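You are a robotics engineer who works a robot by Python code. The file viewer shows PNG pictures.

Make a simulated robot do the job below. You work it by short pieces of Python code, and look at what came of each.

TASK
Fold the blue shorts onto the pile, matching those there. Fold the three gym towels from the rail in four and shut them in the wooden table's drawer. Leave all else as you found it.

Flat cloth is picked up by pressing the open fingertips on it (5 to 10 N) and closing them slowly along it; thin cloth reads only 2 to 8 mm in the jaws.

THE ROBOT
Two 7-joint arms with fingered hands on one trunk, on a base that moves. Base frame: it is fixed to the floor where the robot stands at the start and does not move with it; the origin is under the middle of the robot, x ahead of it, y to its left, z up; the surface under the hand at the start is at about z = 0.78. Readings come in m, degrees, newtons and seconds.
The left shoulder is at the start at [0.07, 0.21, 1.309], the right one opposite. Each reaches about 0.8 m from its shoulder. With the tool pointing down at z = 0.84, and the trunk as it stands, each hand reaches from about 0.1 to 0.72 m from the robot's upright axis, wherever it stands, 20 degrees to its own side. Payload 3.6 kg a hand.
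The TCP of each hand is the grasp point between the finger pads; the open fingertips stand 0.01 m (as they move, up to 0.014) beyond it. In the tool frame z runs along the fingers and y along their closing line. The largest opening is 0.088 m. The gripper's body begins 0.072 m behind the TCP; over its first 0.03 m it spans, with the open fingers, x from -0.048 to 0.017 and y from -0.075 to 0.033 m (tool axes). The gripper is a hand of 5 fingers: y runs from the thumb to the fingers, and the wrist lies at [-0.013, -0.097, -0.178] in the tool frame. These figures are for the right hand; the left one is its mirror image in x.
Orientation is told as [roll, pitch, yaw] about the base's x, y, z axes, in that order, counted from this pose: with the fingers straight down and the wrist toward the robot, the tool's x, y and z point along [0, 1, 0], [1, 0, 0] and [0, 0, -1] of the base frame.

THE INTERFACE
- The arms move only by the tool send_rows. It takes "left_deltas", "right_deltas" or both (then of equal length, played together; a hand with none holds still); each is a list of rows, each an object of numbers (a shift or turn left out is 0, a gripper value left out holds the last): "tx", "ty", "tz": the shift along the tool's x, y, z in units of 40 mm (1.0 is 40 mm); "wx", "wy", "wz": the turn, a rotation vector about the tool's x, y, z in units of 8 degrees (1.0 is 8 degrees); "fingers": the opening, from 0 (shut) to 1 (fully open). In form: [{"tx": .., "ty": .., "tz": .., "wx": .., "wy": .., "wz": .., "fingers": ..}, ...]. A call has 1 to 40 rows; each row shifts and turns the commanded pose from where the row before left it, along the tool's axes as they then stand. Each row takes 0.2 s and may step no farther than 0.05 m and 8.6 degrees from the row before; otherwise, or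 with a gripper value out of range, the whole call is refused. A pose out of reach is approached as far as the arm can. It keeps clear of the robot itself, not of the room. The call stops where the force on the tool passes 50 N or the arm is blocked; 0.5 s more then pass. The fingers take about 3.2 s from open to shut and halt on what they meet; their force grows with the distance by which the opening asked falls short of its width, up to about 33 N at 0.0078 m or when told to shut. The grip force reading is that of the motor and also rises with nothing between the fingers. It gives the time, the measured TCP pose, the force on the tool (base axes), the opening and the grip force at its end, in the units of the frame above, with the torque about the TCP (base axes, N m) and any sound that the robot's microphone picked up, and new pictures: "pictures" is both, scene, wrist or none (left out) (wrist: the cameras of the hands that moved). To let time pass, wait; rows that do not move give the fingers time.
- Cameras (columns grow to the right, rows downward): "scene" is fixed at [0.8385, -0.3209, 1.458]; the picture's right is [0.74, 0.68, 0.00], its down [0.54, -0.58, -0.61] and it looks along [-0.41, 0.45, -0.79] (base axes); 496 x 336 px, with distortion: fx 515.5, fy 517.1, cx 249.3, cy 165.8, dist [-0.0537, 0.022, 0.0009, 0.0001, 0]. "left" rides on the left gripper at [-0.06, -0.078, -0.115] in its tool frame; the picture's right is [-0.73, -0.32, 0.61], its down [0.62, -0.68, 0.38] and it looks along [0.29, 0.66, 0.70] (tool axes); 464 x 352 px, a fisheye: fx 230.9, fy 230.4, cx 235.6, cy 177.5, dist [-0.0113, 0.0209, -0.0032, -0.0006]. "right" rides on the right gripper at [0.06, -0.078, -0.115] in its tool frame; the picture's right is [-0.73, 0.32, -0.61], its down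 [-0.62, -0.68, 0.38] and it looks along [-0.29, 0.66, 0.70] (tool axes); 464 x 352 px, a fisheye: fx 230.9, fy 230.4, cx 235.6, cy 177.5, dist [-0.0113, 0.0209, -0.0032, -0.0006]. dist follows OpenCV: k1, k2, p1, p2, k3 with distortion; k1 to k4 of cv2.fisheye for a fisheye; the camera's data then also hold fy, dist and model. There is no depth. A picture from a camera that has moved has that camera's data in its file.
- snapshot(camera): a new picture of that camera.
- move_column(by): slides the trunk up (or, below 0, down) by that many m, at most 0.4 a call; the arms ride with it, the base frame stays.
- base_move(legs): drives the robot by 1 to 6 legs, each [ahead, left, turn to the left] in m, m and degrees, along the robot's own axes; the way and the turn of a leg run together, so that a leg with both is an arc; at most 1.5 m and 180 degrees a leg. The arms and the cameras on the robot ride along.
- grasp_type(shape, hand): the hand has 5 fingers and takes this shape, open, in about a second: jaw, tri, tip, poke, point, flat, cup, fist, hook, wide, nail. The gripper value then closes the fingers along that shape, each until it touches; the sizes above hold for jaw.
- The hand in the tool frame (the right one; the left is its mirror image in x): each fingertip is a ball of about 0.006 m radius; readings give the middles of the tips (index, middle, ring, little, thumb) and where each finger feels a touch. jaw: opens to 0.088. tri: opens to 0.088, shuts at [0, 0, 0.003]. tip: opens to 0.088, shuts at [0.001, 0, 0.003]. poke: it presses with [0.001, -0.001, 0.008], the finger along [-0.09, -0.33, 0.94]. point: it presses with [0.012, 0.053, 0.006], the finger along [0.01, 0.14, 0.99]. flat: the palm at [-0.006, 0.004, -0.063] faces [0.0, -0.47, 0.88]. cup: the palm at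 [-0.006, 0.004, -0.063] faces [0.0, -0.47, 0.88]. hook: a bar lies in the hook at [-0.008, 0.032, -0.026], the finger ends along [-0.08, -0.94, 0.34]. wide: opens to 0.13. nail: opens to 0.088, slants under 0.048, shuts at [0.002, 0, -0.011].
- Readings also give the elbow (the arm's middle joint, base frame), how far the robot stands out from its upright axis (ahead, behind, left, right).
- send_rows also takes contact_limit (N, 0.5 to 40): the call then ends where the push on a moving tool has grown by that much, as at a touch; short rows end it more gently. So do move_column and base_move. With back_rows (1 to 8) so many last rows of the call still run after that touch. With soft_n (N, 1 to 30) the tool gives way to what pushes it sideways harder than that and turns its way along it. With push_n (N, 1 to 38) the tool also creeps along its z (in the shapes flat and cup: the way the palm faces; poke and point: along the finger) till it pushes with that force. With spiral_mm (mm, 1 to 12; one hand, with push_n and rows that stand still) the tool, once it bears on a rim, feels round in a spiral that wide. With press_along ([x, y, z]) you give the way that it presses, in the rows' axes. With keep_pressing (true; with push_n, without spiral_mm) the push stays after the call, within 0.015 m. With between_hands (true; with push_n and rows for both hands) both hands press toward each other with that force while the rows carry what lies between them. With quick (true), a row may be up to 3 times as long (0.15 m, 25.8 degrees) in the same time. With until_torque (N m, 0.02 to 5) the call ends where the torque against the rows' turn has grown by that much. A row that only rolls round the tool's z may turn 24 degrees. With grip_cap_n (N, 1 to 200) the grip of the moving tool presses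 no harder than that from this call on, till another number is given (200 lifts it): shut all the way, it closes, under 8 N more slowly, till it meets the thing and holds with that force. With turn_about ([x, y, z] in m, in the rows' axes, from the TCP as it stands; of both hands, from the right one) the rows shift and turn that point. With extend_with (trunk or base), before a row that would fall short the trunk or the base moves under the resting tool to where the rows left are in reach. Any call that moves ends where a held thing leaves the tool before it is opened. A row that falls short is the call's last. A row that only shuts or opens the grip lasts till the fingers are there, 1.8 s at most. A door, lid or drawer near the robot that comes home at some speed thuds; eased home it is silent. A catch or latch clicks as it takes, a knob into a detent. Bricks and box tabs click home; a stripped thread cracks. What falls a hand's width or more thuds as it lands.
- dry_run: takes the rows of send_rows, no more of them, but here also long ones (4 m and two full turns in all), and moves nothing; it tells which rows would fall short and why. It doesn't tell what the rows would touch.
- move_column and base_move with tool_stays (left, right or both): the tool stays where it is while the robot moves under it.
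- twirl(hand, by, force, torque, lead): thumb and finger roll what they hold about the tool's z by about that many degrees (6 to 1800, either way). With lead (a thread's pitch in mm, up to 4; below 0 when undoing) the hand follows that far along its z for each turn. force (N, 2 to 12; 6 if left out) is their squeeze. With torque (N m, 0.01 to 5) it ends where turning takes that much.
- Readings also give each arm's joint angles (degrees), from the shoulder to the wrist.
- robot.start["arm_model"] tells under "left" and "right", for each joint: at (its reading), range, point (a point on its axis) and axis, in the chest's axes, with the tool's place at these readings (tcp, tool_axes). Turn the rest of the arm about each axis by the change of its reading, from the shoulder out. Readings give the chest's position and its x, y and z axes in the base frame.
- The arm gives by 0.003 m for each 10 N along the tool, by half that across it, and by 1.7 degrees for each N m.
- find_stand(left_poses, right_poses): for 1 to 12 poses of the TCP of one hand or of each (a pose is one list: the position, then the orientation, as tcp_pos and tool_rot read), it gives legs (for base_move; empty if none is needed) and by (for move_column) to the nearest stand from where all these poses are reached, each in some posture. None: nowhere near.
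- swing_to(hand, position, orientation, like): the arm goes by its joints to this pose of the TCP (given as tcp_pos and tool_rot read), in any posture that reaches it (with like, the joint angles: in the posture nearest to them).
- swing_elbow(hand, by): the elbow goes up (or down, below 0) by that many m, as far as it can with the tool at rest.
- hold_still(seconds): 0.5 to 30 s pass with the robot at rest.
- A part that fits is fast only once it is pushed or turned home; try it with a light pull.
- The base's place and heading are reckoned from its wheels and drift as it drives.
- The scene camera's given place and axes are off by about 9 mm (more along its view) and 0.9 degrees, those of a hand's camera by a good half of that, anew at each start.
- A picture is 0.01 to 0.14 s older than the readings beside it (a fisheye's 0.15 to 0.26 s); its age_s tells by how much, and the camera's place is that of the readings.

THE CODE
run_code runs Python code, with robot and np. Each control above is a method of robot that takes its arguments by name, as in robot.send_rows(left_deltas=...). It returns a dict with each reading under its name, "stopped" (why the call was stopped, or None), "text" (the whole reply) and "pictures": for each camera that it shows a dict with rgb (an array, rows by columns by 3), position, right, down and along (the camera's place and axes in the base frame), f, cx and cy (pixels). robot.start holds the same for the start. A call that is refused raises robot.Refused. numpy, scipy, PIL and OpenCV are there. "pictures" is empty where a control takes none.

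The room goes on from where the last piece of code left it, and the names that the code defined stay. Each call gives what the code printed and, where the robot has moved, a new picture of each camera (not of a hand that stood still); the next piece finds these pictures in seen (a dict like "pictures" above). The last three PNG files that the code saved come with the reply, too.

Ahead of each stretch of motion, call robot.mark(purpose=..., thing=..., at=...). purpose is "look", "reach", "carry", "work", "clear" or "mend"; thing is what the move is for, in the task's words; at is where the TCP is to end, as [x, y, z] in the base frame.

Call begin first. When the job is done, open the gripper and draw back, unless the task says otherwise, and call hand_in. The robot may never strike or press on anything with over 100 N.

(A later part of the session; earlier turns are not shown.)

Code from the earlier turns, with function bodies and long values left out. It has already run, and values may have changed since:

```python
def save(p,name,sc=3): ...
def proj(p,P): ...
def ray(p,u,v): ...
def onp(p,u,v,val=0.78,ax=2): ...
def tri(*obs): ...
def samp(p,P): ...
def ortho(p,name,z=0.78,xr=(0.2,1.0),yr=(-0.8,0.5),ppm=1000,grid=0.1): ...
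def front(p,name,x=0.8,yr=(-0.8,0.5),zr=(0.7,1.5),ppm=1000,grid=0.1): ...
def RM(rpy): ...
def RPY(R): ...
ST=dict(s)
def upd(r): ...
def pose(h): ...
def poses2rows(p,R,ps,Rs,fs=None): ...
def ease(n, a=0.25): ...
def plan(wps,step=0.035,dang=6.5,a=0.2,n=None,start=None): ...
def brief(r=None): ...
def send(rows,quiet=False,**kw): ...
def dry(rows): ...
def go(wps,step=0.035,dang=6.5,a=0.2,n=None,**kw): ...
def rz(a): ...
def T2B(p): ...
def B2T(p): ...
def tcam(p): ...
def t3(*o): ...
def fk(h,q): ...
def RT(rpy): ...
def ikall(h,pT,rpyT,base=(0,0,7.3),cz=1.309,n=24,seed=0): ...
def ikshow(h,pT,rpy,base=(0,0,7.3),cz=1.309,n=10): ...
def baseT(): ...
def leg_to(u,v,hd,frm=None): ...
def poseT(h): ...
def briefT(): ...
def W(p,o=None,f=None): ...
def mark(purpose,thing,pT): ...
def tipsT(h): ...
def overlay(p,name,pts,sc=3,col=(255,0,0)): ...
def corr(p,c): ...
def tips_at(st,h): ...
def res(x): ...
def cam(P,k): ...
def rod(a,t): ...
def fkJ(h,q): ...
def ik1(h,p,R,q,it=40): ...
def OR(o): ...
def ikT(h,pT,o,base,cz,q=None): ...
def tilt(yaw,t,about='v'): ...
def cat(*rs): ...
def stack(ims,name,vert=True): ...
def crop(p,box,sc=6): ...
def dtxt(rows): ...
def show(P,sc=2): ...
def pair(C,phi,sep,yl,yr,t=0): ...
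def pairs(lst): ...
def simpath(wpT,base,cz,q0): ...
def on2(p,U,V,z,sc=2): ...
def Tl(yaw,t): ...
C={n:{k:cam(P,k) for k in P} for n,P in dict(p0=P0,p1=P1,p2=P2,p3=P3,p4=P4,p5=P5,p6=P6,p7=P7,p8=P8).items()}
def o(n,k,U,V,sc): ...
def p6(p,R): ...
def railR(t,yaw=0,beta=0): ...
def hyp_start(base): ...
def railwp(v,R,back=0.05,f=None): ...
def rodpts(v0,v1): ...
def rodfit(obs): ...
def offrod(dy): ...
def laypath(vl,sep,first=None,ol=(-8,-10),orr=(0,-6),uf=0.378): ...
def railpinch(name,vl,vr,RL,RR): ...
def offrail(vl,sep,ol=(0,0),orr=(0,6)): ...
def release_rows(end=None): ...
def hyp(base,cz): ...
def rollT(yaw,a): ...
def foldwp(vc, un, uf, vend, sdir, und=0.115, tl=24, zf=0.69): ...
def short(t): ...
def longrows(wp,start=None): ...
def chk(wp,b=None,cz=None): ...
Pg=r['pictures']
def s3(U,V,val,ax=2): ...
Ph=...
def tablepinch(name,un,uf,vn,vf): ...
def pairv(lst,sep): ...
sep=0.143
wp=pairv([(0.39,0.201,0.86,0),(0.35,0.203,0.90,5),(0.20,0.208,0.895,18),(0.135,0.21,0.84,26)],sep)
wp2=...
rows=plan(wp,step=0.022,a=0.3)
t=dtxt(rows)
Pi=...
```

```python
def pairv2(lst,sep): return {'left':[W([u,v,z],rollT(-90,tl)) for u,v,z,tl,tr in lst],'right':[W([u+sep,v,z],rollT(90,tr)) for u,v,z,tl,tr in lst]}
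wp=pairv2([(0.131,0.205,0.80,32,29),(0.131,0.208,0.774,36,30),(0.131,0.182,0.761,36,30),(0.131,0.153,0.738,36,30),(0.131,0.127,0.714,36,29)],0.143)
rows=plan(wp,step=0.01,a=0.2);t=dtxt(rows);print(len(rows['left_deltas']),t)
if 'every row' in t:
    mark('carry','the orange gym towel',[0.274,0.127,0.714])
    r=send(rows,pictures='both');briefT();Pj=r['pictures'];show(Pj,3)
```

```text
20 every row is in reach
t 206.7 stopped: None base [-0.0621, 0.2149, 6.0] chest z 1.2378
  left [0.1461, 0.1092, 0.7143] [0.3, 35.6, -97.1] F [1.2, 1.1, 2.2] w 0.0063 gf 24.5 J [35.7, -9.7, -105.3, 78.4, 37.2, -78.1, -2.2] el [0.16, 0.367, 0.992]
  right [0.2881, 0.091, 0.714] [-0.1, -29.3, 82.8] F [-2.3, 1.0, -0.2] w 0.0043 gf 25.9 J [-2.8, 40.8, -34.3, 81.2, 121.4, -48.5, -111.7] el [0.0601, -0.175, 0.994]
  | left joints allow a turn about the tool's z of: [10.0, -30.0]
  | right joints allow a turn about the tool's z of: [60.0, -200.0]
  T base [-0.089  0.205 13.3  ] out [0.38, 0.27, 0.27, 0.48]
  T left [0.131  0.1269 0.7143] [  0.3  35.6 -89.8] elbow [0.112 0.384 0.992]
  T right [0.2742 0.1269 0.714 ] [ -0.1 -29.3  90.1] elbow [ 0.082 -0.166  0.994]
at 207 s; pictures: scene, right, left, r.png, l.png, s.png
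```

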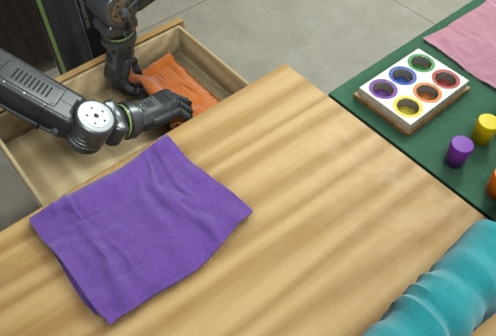

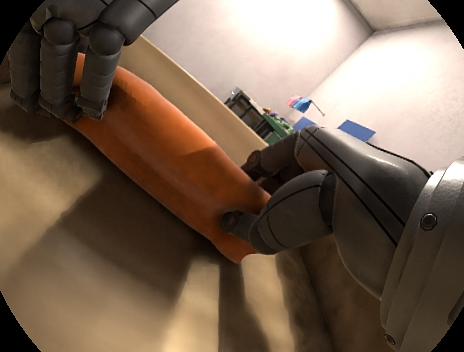

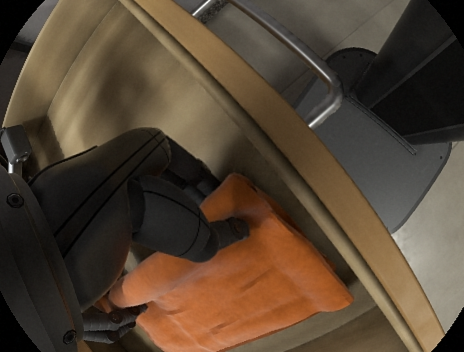

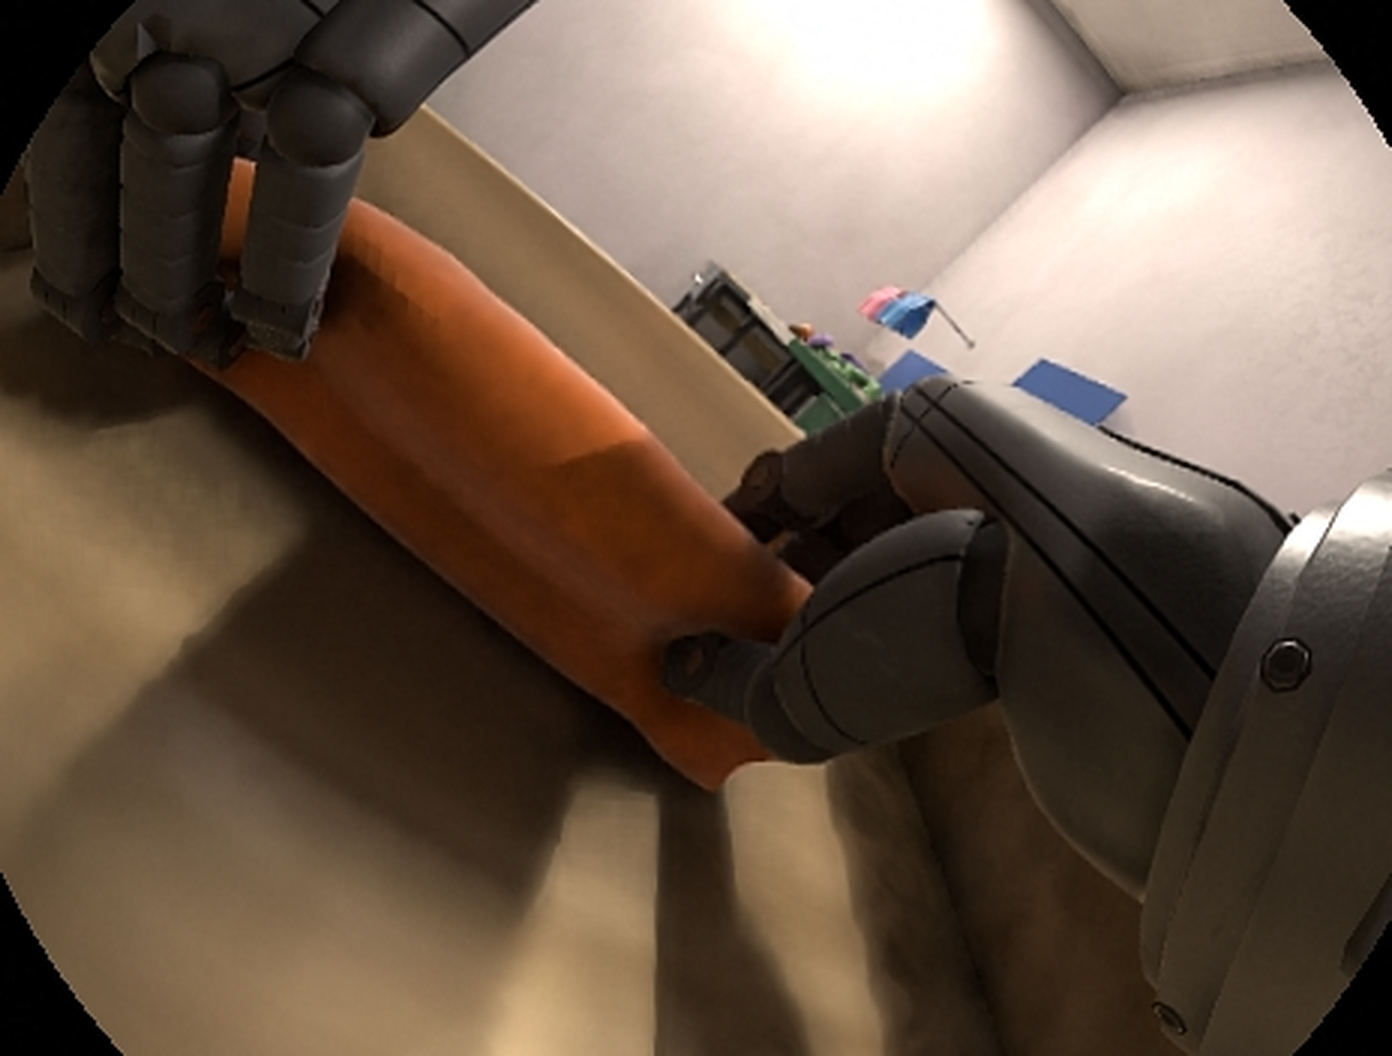

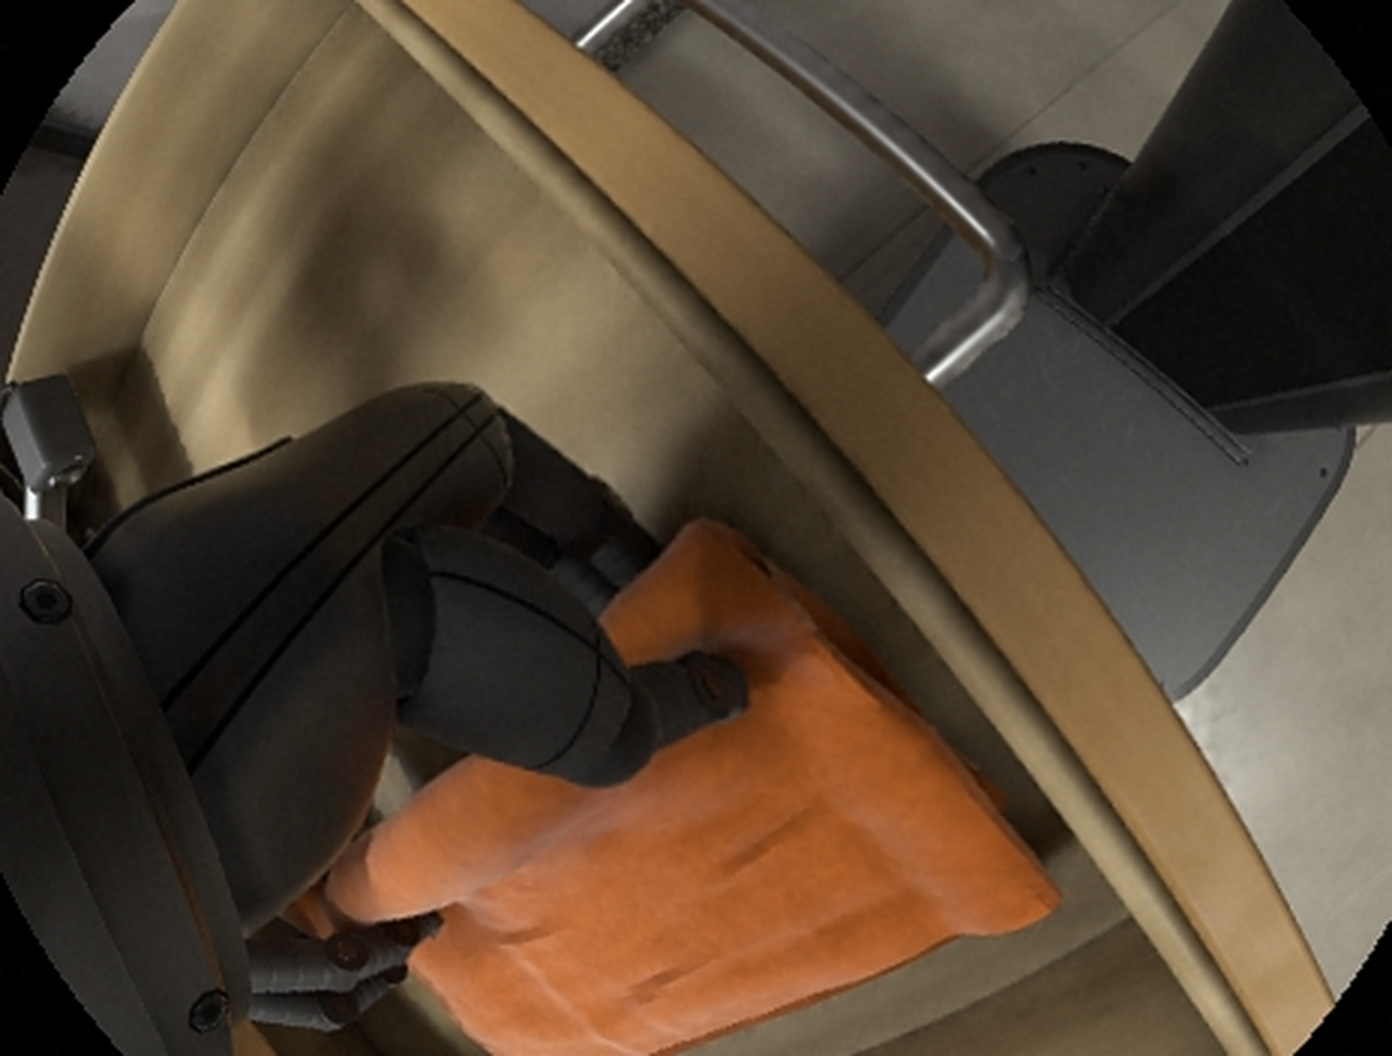

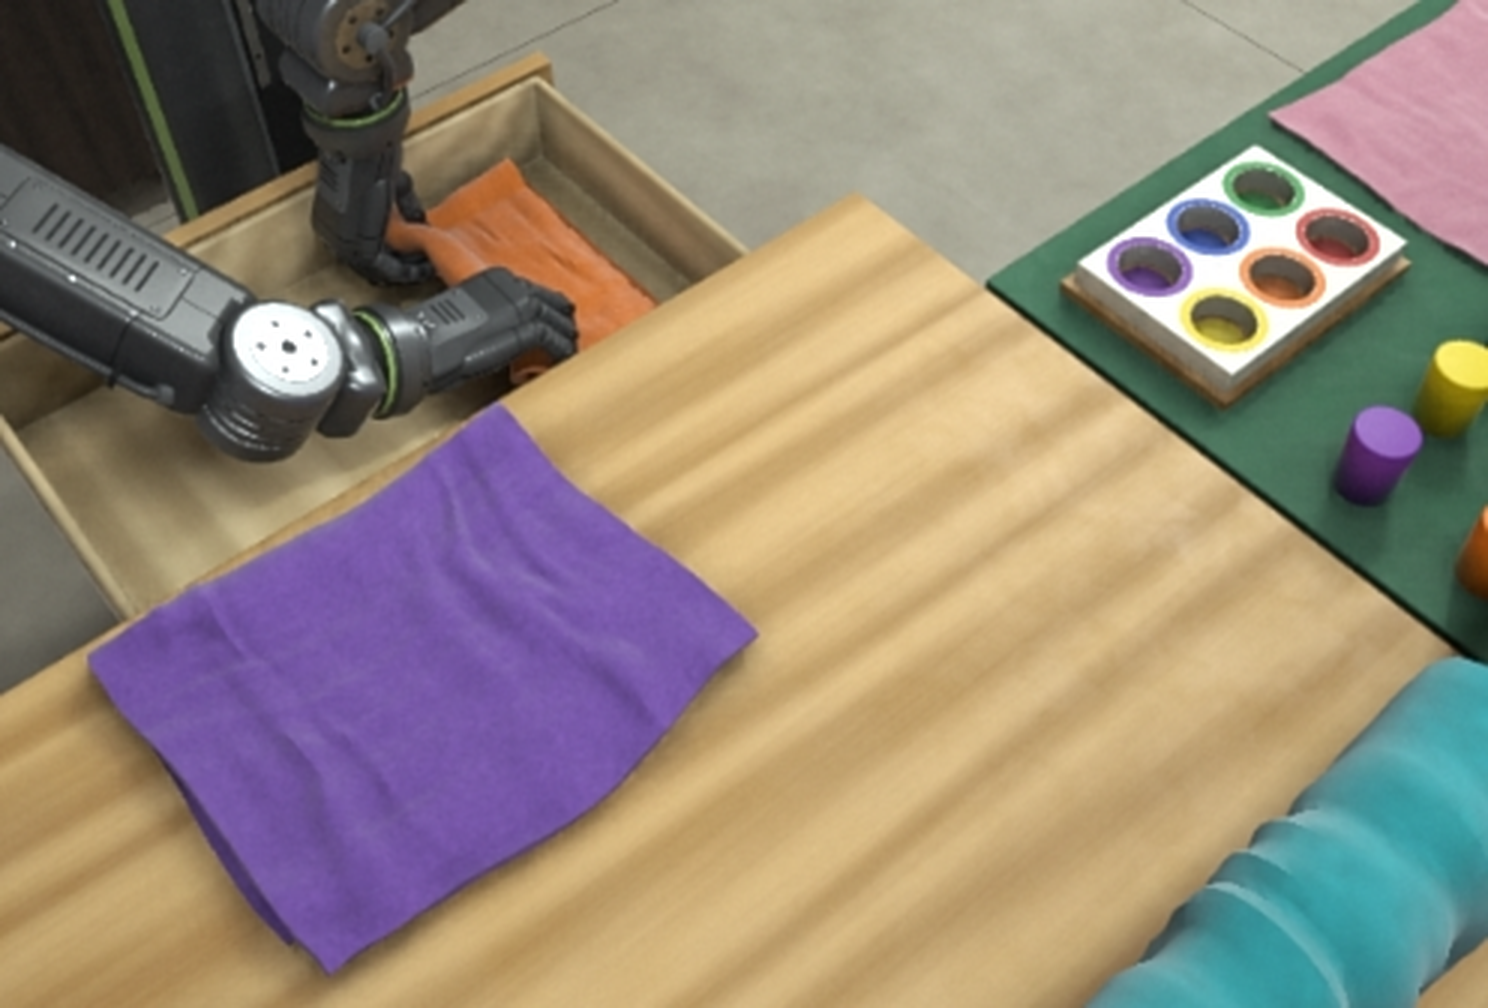

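```python
Lj=cam(Pj,'left');print(on2(Lj,1058,900,0.705,3),on2(Lj,1003,812,0.69,3),on2(Lj,800,1010,0.70,3))
mark('carry','the orange gym towel',[0.274,0.162,0.709])
r=go(pairv2([(0.131,0.162,0.709,36,29)],0.143),step=0.008,quiet=True);briefT()
def drawer_release(u,v,z,sdir,tl,tr,sep,up=0.83):
    k=0.68 if ST['right_shape']=='wide' else 1
    wp=pairv2([(u,v+sdir*0.006,z+0.007,tl,tr),(u,v+sdir*0.042,z+0.03,tl*0.9,tr*0.9),(u+0.01,v+sdir*0.055,up,tl*0.4,tr*0.4)],sep)
    for h,kk in(('left',1),('right',k)): wp[h]=[(a,b,f*kk) for (a,b,_),f in zip(wp[h],(0.5,0.55,0.9))]
    return cat({'left_deltas':[{'fingers':0.38}],'right_deltas':[{'fingers':0.38*k}]},plan(wp,step=0.016,a=0.3))
rows=drawer_release(0.131,0.162,0.709,-1,36,29,0.143,0.85);t=dtxt(rows);print(t)
if 'every row' in t:
    mark('clear','the orange gym towel',[0.284,0.107,0.85])
    r=send(rows,pictures='both');briefT();Pk=r['pictures'];show(Pk,3)
```

```text
[0.104 0.226 0.705] [0.105 0.204 0.69 ] [0.183 0.224 0.7  ]
  T base [-0.089  0.205 13.3  ] out [0.39, 0.27, 0.27, 0.46]
  T left [0.1311 0.162  0.7098] [  0.2  36.2 -89.9] elbow [0.097 0.418 0.978]
  T right [0.274  0.1618 0.7085] [ -0.1 -28.5  90.1] elbow [ 0.089 -0.149  0.983]
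every row is in reach
t 212.5 stopped: None base [-0.0621, 0.2149, 6.0] chest z 1.2377
  left [0.1536, 0.0882, 0.8499] [0.0, 14.5, -97.4] F [-0.1, 0.5, 0.2] w 0.0789 gf 0.0 J [51.1, 0.0, -99.6, 109.1, 47.3, -72.4, 7.8] el [0.223, 0.425, 1.042]
  right [0.2961, 0.0696, 0.8496] [0.0, -11.9, 83.0] F [0.0, -0.4, -0.1] w 0.0775 gf 0.0 J [8.1, 66.8, -43.5, 118.2, 93.4, -37.5, -57.8] el [0.098, -0.258, 1.103]
  | left joints allow a turn about the tool's z of: [70.0, -50.0]
  | right joints allow a turn about the tool's z of: [20.0, -200.0]
  T base [-0.089  0.205 13.3  ] out [0.39, 0.27, 0.27, 0.56]
  T left [0.1411 0.107  0.8499] [  0.   14.5 -90.1] elbow [0.167 0.45  1.042]
  T right [0.2849 0.1067 0.8496] [  0.  -11.9  90.3] elbow [ 0.13  -0.243  1.103]
at 212 s; pictures: scene, right, left, r.png, l.png, s.png
```

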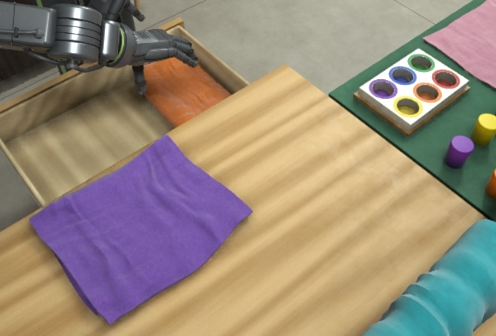

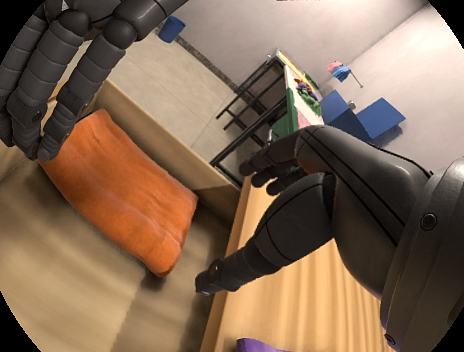

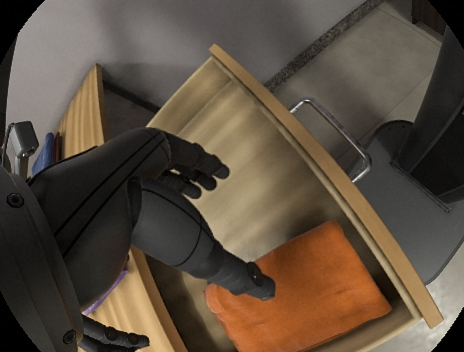

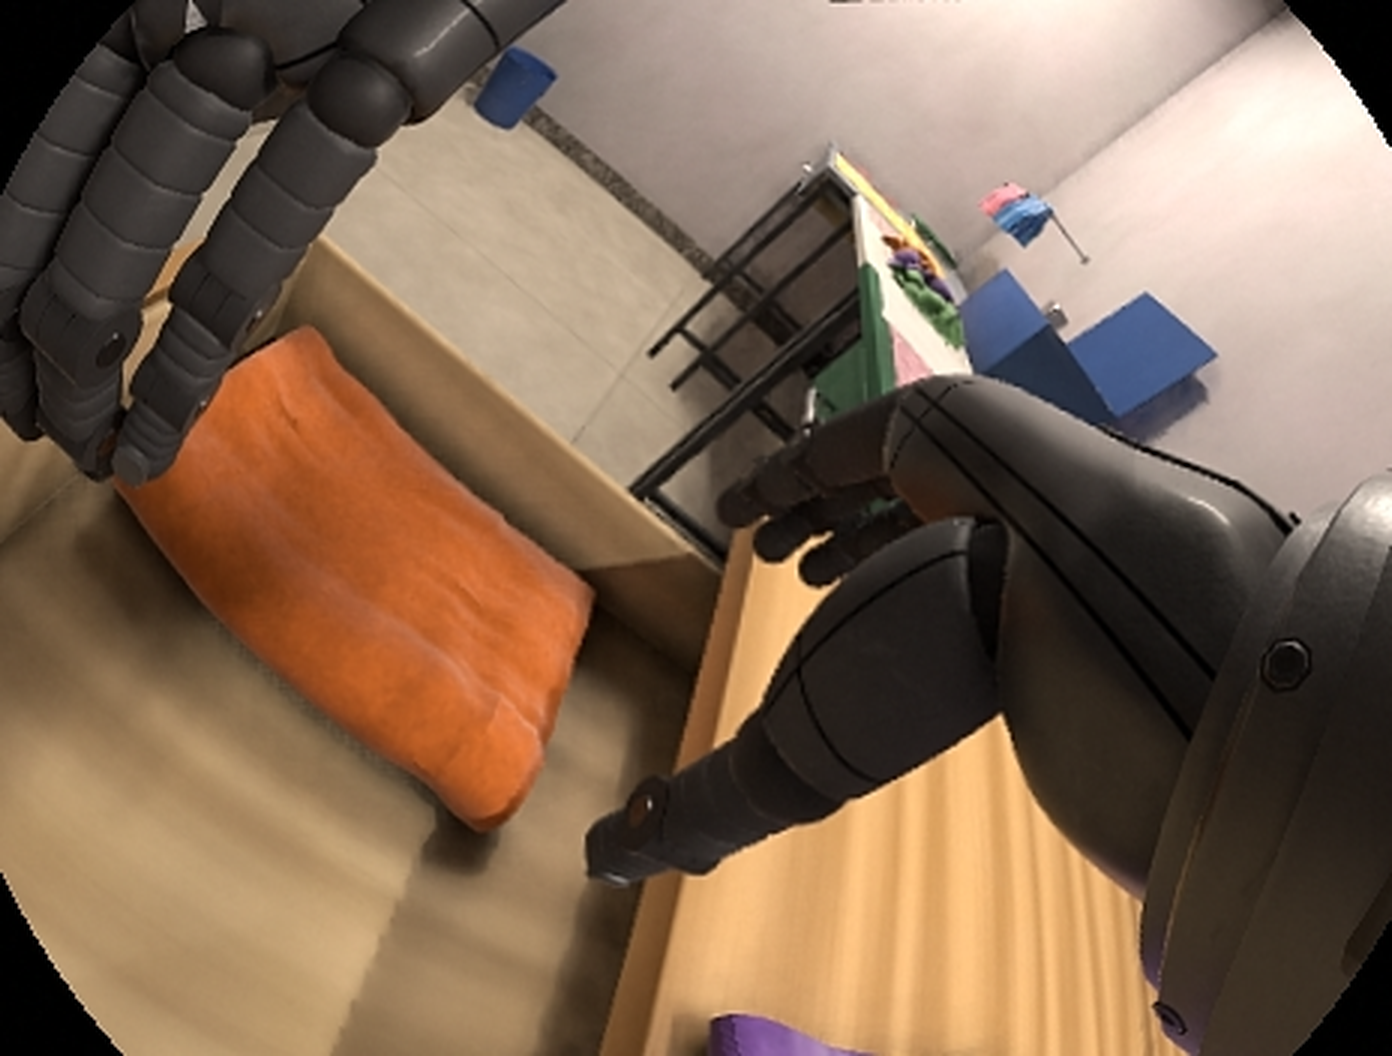

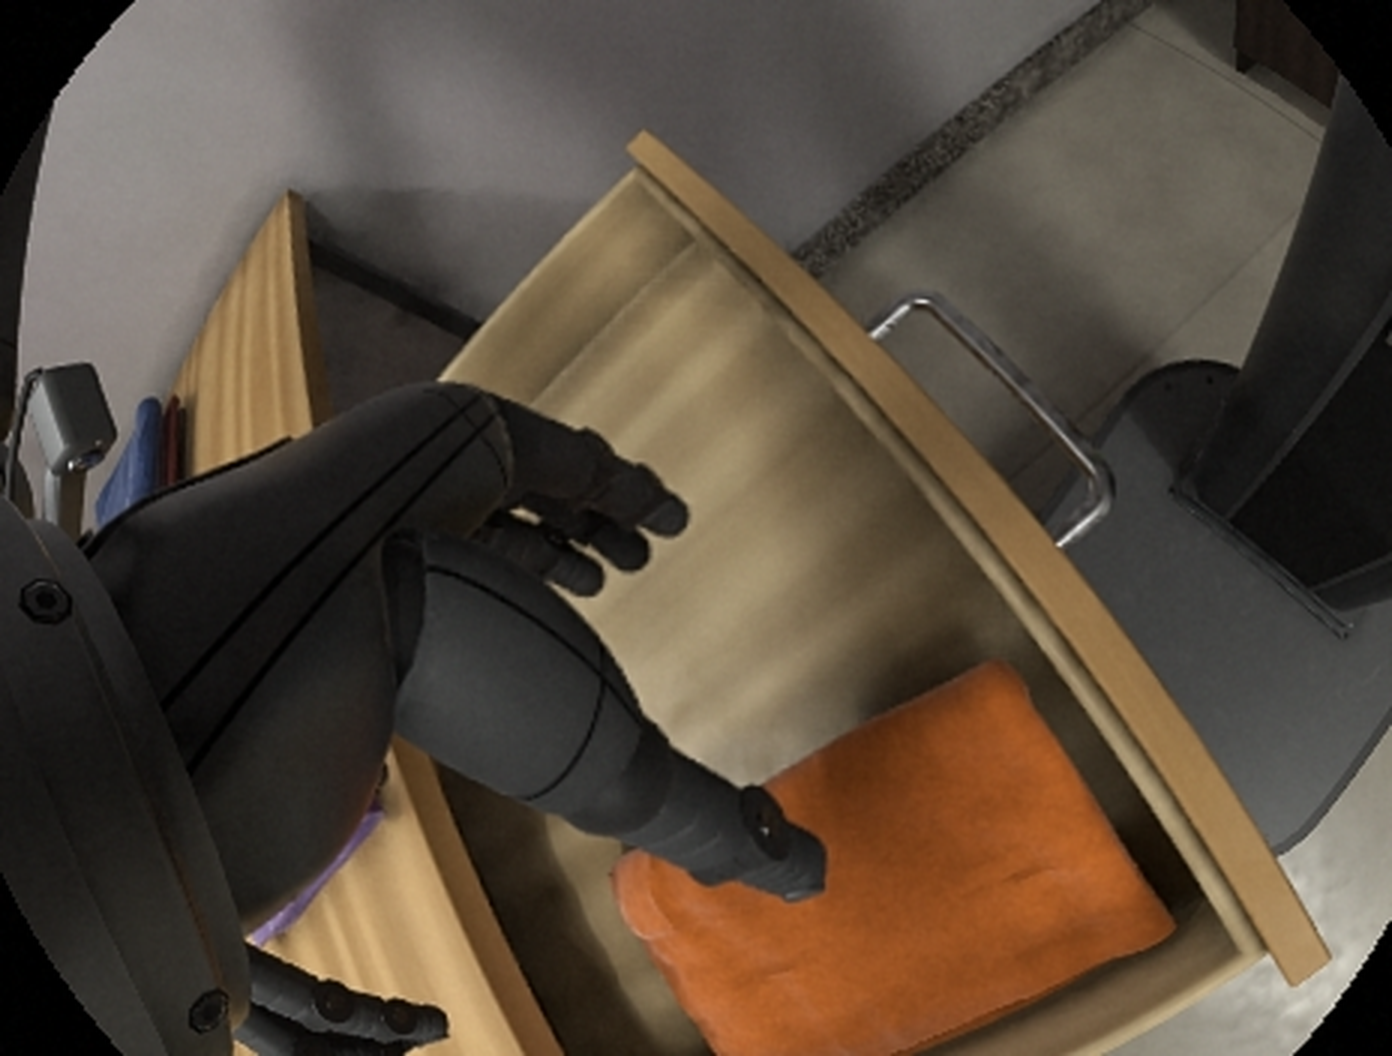

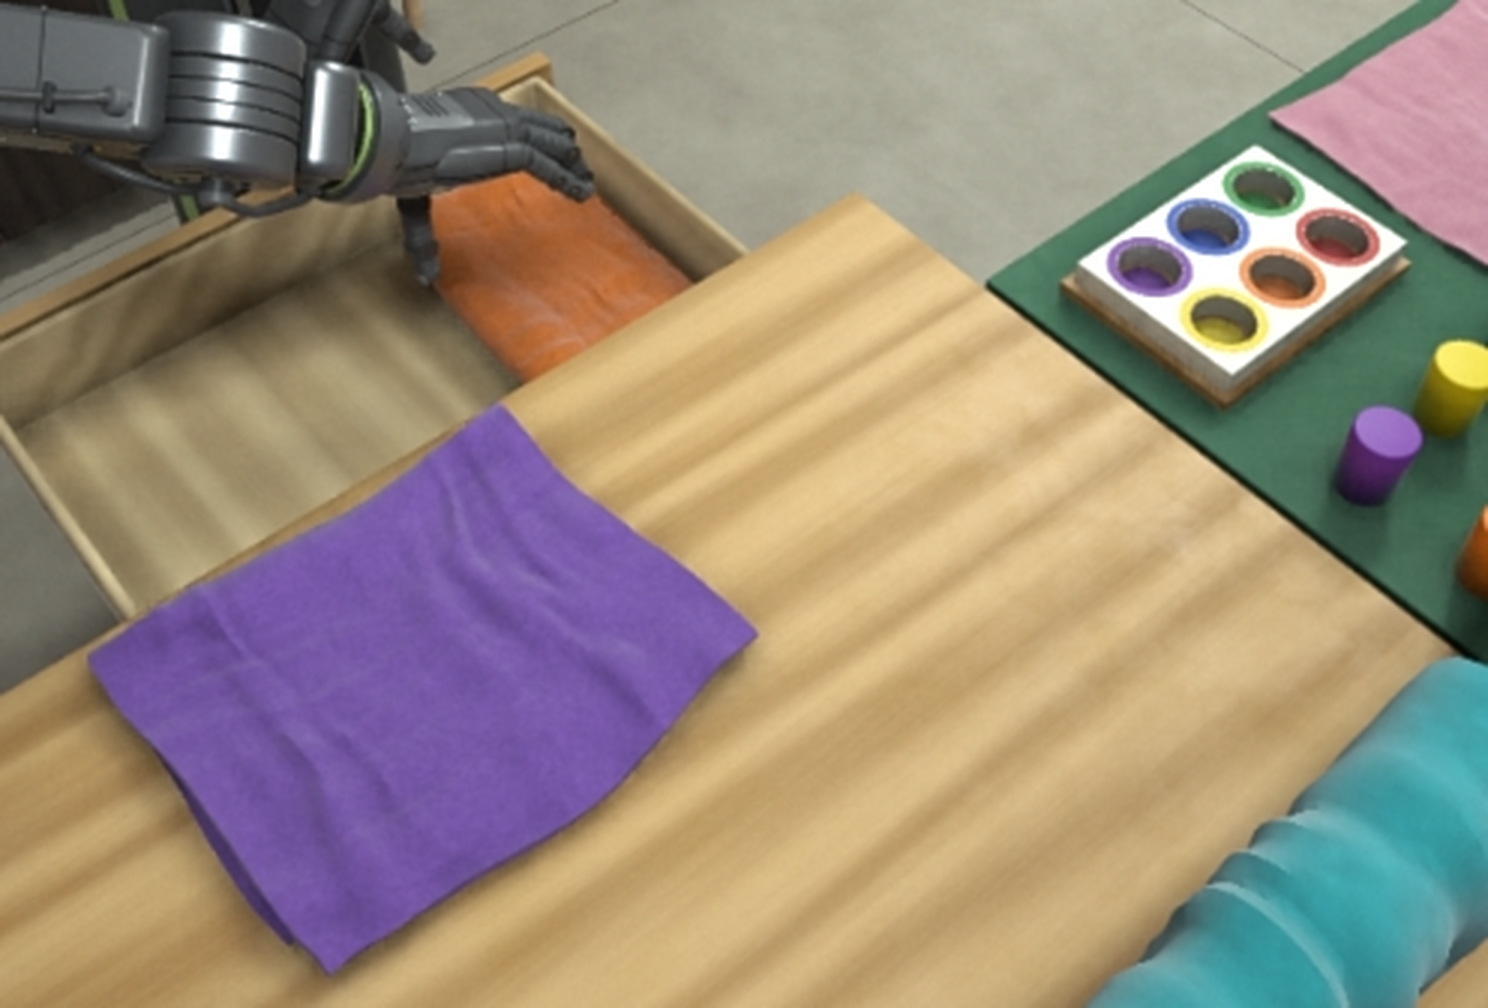

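```python
a=ortho(cam(Pk,'right'),None,z=0.705,xr=(0.05,0.38),yr=(-0.02,0.3),ppm=2000,grid=0.05);b=ortho(cam(Pk,'left'),None,z=0.705,xr=(0.05,0.38),yr=(-0.02,0.3),ppm=2000,grid=0.05);stack([a,b],'o.png',False)
full=pairv2([(0.392,-0.07,0.85,0,0),(0.392,-0.07,0.793,0,0),(0.35,-0.075,0.90,-5,-5),(0.2,-0.095,0.895,-16,-20),(0.133,-0.105,0.80,-23,-32),(0.133,-0.106,0.774,-23,-36),(0.133,-0.026,0.715,-23,-36),(0.133,-0.062,0.712,-23,-36),(0.133,-0.02,0.74,-20,-32),(0.143,-0.005,0.85,-9,-14)],0.138)
for b in[(-0.06,0.04,6),(-0.06,0.0,0),(-0.07,0.02,5),(-0.05,-0.03,0)]: print(b,chk(full,b))
```

```text
(-0.06, 0.04, 6) ok
(-0.06, 0.0, 0) ok
(-0.07, 0.02, 5) ok
(-0.05, -0.03, 0) ok
at 212 s; pictures: scene, o.png
```

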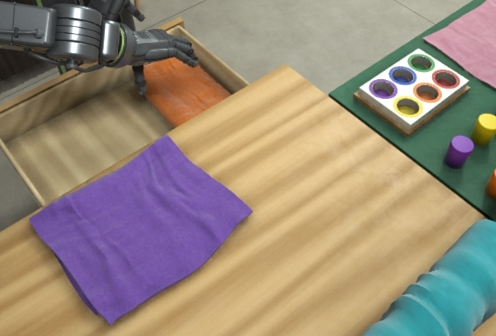

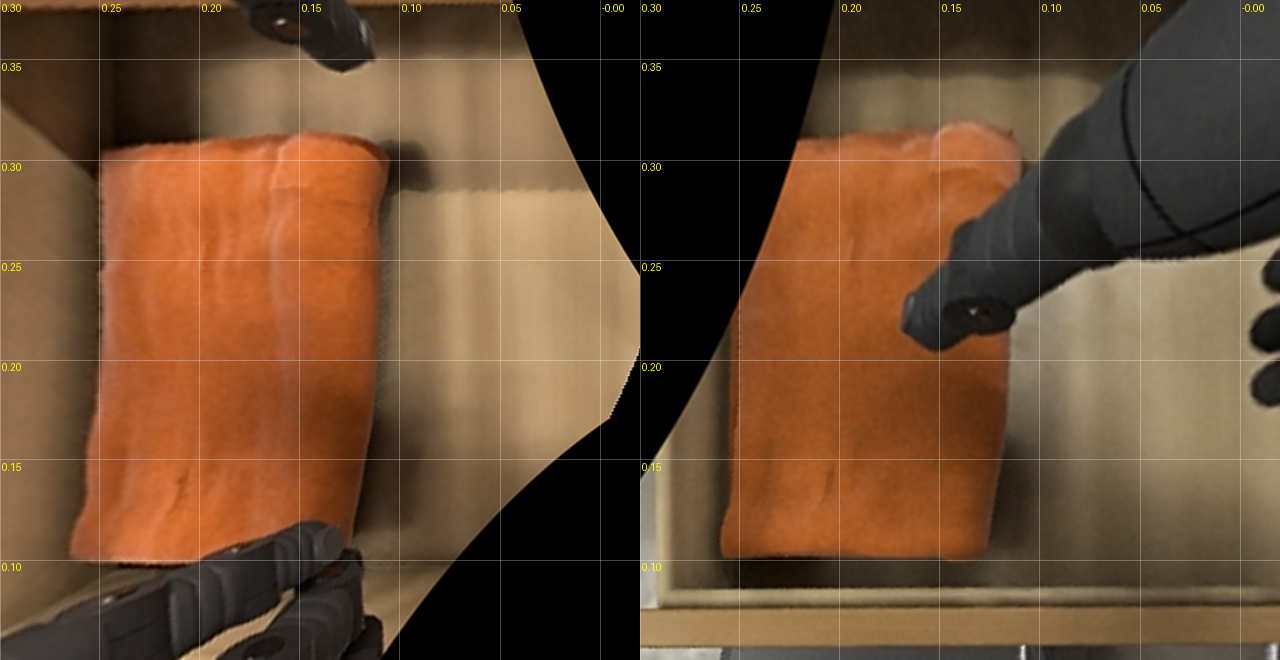

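```python
mark('reach','the purple gym towel',[0.53,-0.073,0.845])
r=upd(robot.base_move(legs=[leg_to(-0.06,0.025,4)]));print(r['stopped']);briefT()
wp={'left':[W([0.30,-0.085,0.865],rollT(-92,4),1),W([0.392,-0.08,0.84],RM([0,0,-90]),1)],'right':[W([0.44,-0.09,0.865],rollT(88,4),0.68),W([0.53,-0.073,0.84],RM([0,0,90]),0.68)]}
rows=plan(wp,step=0.03,a=0.3);t=dtxt(rows);print(t)
if 'every row' in t:
    r=send(rows,pictures='both');briefT();Pl=r['pictures']
    tp=np.r_[tipsT('left'),tipsT('right')]
    overlay(cam(Pl,'scene'),'s.png',tp,3)
    stack([ortho(cam(Pl,k),None,z=0.792,xr=(0.32,0.62),yr=(-0.24,0.1),ppm=2000,grid=0.05) for k in('right','left')],'o.png',False)
```

```text
None
  T base [-0.06   0.022  3.8  ] out [0.39, 0.27, 0.27, 0.56]
  T left [ 0.1525 -0.1112  0.8495] [ -0.1  14.5 -99.4] elbow [0.234 0.222 1.042]
  T right [ 0.2937 -0.1349  0.8499] [ -0.1 -11.9  81. ] elbow [ 0.085 -0.456  1.103]
every row is in reach
t 217.6 stopped: None base [-0.0564, 0.0297, -3.5] chest z 1.2375
  left [0.3784, -0.1293, 0.8402] [0.1, 0.2, -97.4] F [0.1, 0.2, 0.7] w 0.0878 gf 0.0 J [57.5, 7.8, -85.3, 75.7, 78.1, -49.6, -33.8] el [0.287, 0.231, 1.074]
  right [0.5165, -0.1403, 0.8392] [0.0, -0.2, 82.6] F [-0.7, -0.4, 0.0] w 0.0891 gf 0.2 J [50.9, 23.3, -51.5, 54.1, 85.7, -70.3, -73.8] el [0.232, -0.301, 1.068]
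  | left joints allow a turn about the tool's z of: [50.0, -80.0]
  | right joints allow a turn about the tool's z of: [60.0, -20.0]
  T base [-0.06   0.022  3.8  ] out [0.64, 0.27, 0.29, 0.39]
  T left [ 0.3918 -0.0802  0.8402] [  0.1   0.2 -90.1] elbow [0.255 0.266 1.074]
  T right [ 0.5301 -0.0735  0.8392] [ 0.  -0.2 89.9] elbow [ 0.268 -0.269  1.068]
at 218 s; pictures: scene, right, left, s.png, o.png
```

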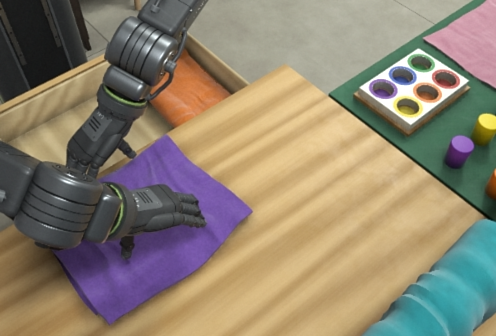

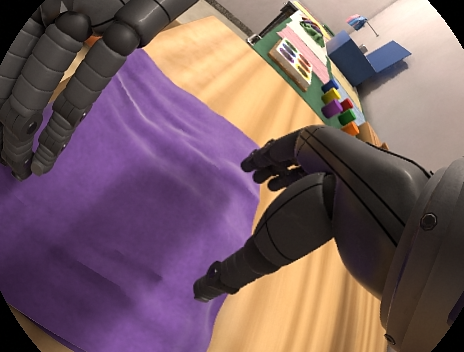

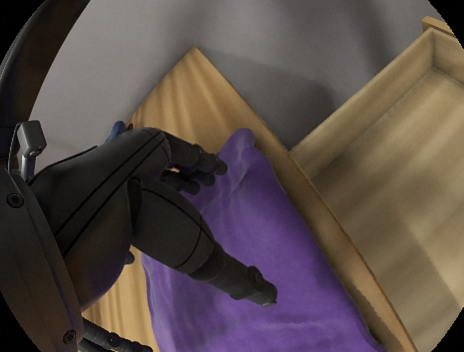

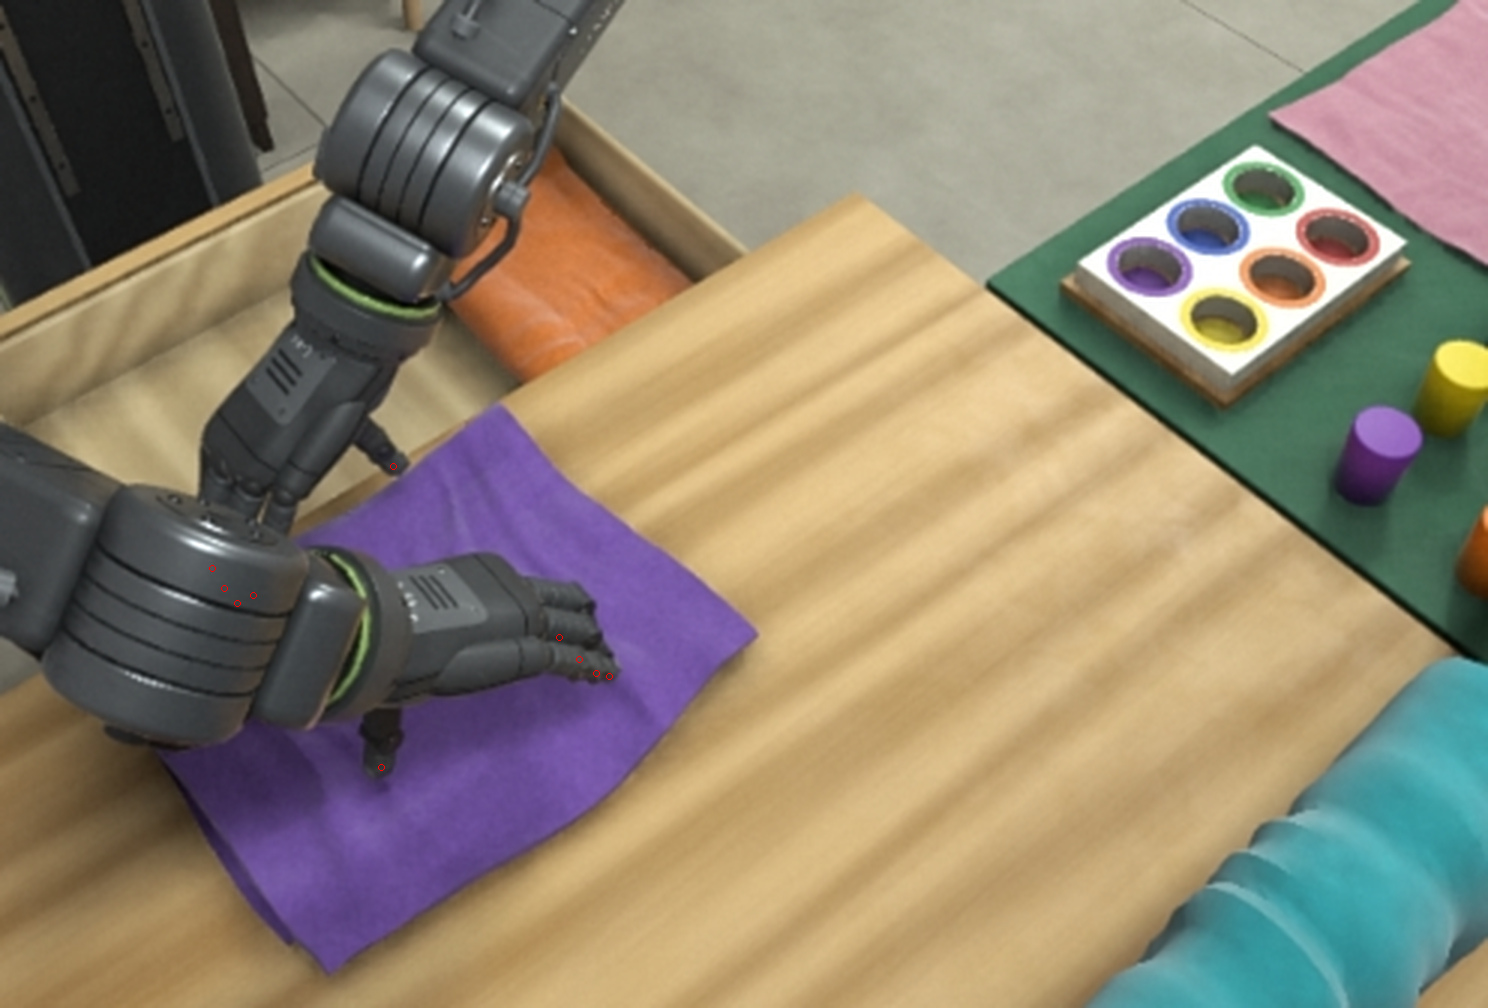

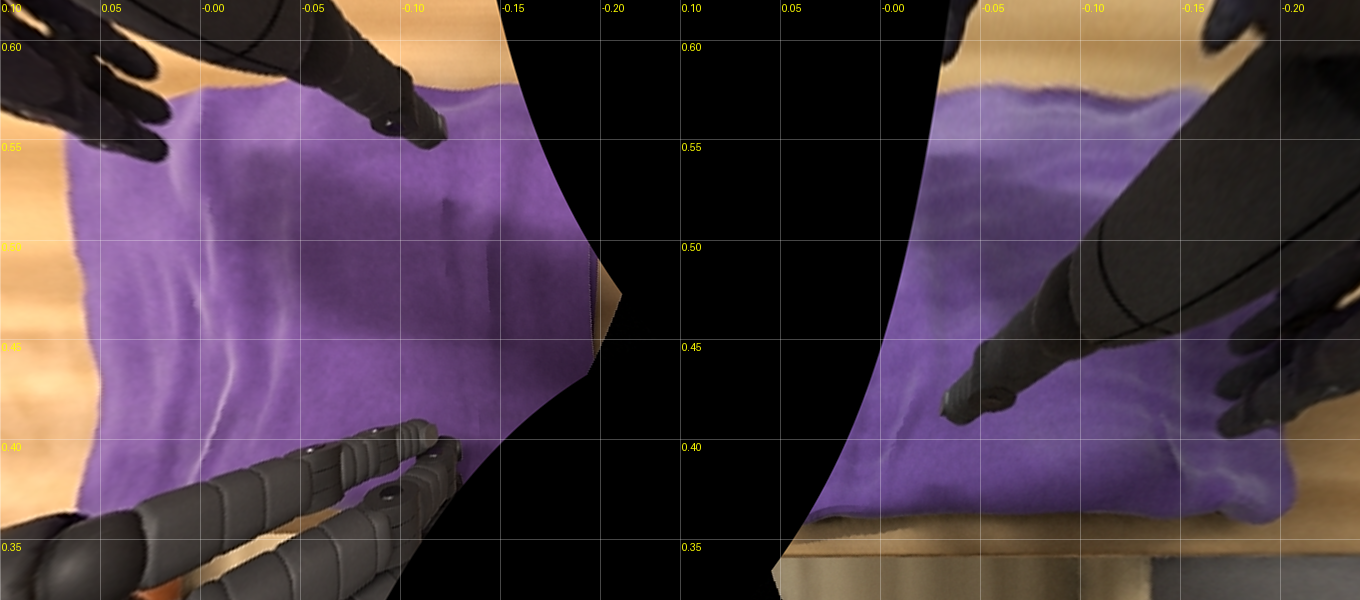

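```python
r=tablepinch('the purple gym towel',0.392,0.532,-0.08,-0.075)
```

```text
every row is in reach
  T base [-0.06   0.022  3.8  ] out [0.64, 0.27, 0.28, 0.36]
  T left [ 0.3926 -0.0797  0.7995] [  0.2   0.1 -90.1] elbow [0.247 0.252 1.06 ]
  T right [ 0.5322 -0.0743  0.8007] [-0.   0.4 89.9] elbow [ 0.271 -0.247  1.062]
t 229.9 stopped: None base [-0.0564, 0.0297, -3.5] chest z 1.2374
  left [0.378, -0.1303, 0.794] [0.0, -0.6, -97.5] F [1.0, -1.8, 10.2] w 0.0109 gf 24.6 J [53.4, 4.8, -86.0, 66.2, 81.0, -45.6, -42.7] el [0.274, 0.215, 1.055]
  right [0.5177, -0.1403, 0.7938] [-0.1, 0.1, 82.7] F [-2.1, 1.8, 9.7] w 0.0112 gf 24.9 J [50.7, 17.3, -50.7, 40.0, 85.7, -67.6, -83.8] el [0.24, -0.271, 1.062]
  | left_mean force: [0.52, -0.76, 8.36]
  | right_mean force: [-0.37, 0.48, 8.28]
  | left joints allow a turn about the tool's z of: [40.0, -90.0]
  | right joints allow a turn about the tool's z of: [70.0, -10.0]
  T base [-0.06   0.022  3.8  ] out [0.64, 0.27, 0.27, 0.35]
  T left [ 0.3915 -0.0812  0.794 ] [  0.   -0.6 -90.2] elbow [0.244 0.248 1.055]
  T right [ 0.5313 -0.0734  0.7938] [-0.1  0.1 90. ] elbow [ 0.272 -0.238  1.062]
at 230 s; pictures: scene, right, left, r.png, l.png, s.png
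```

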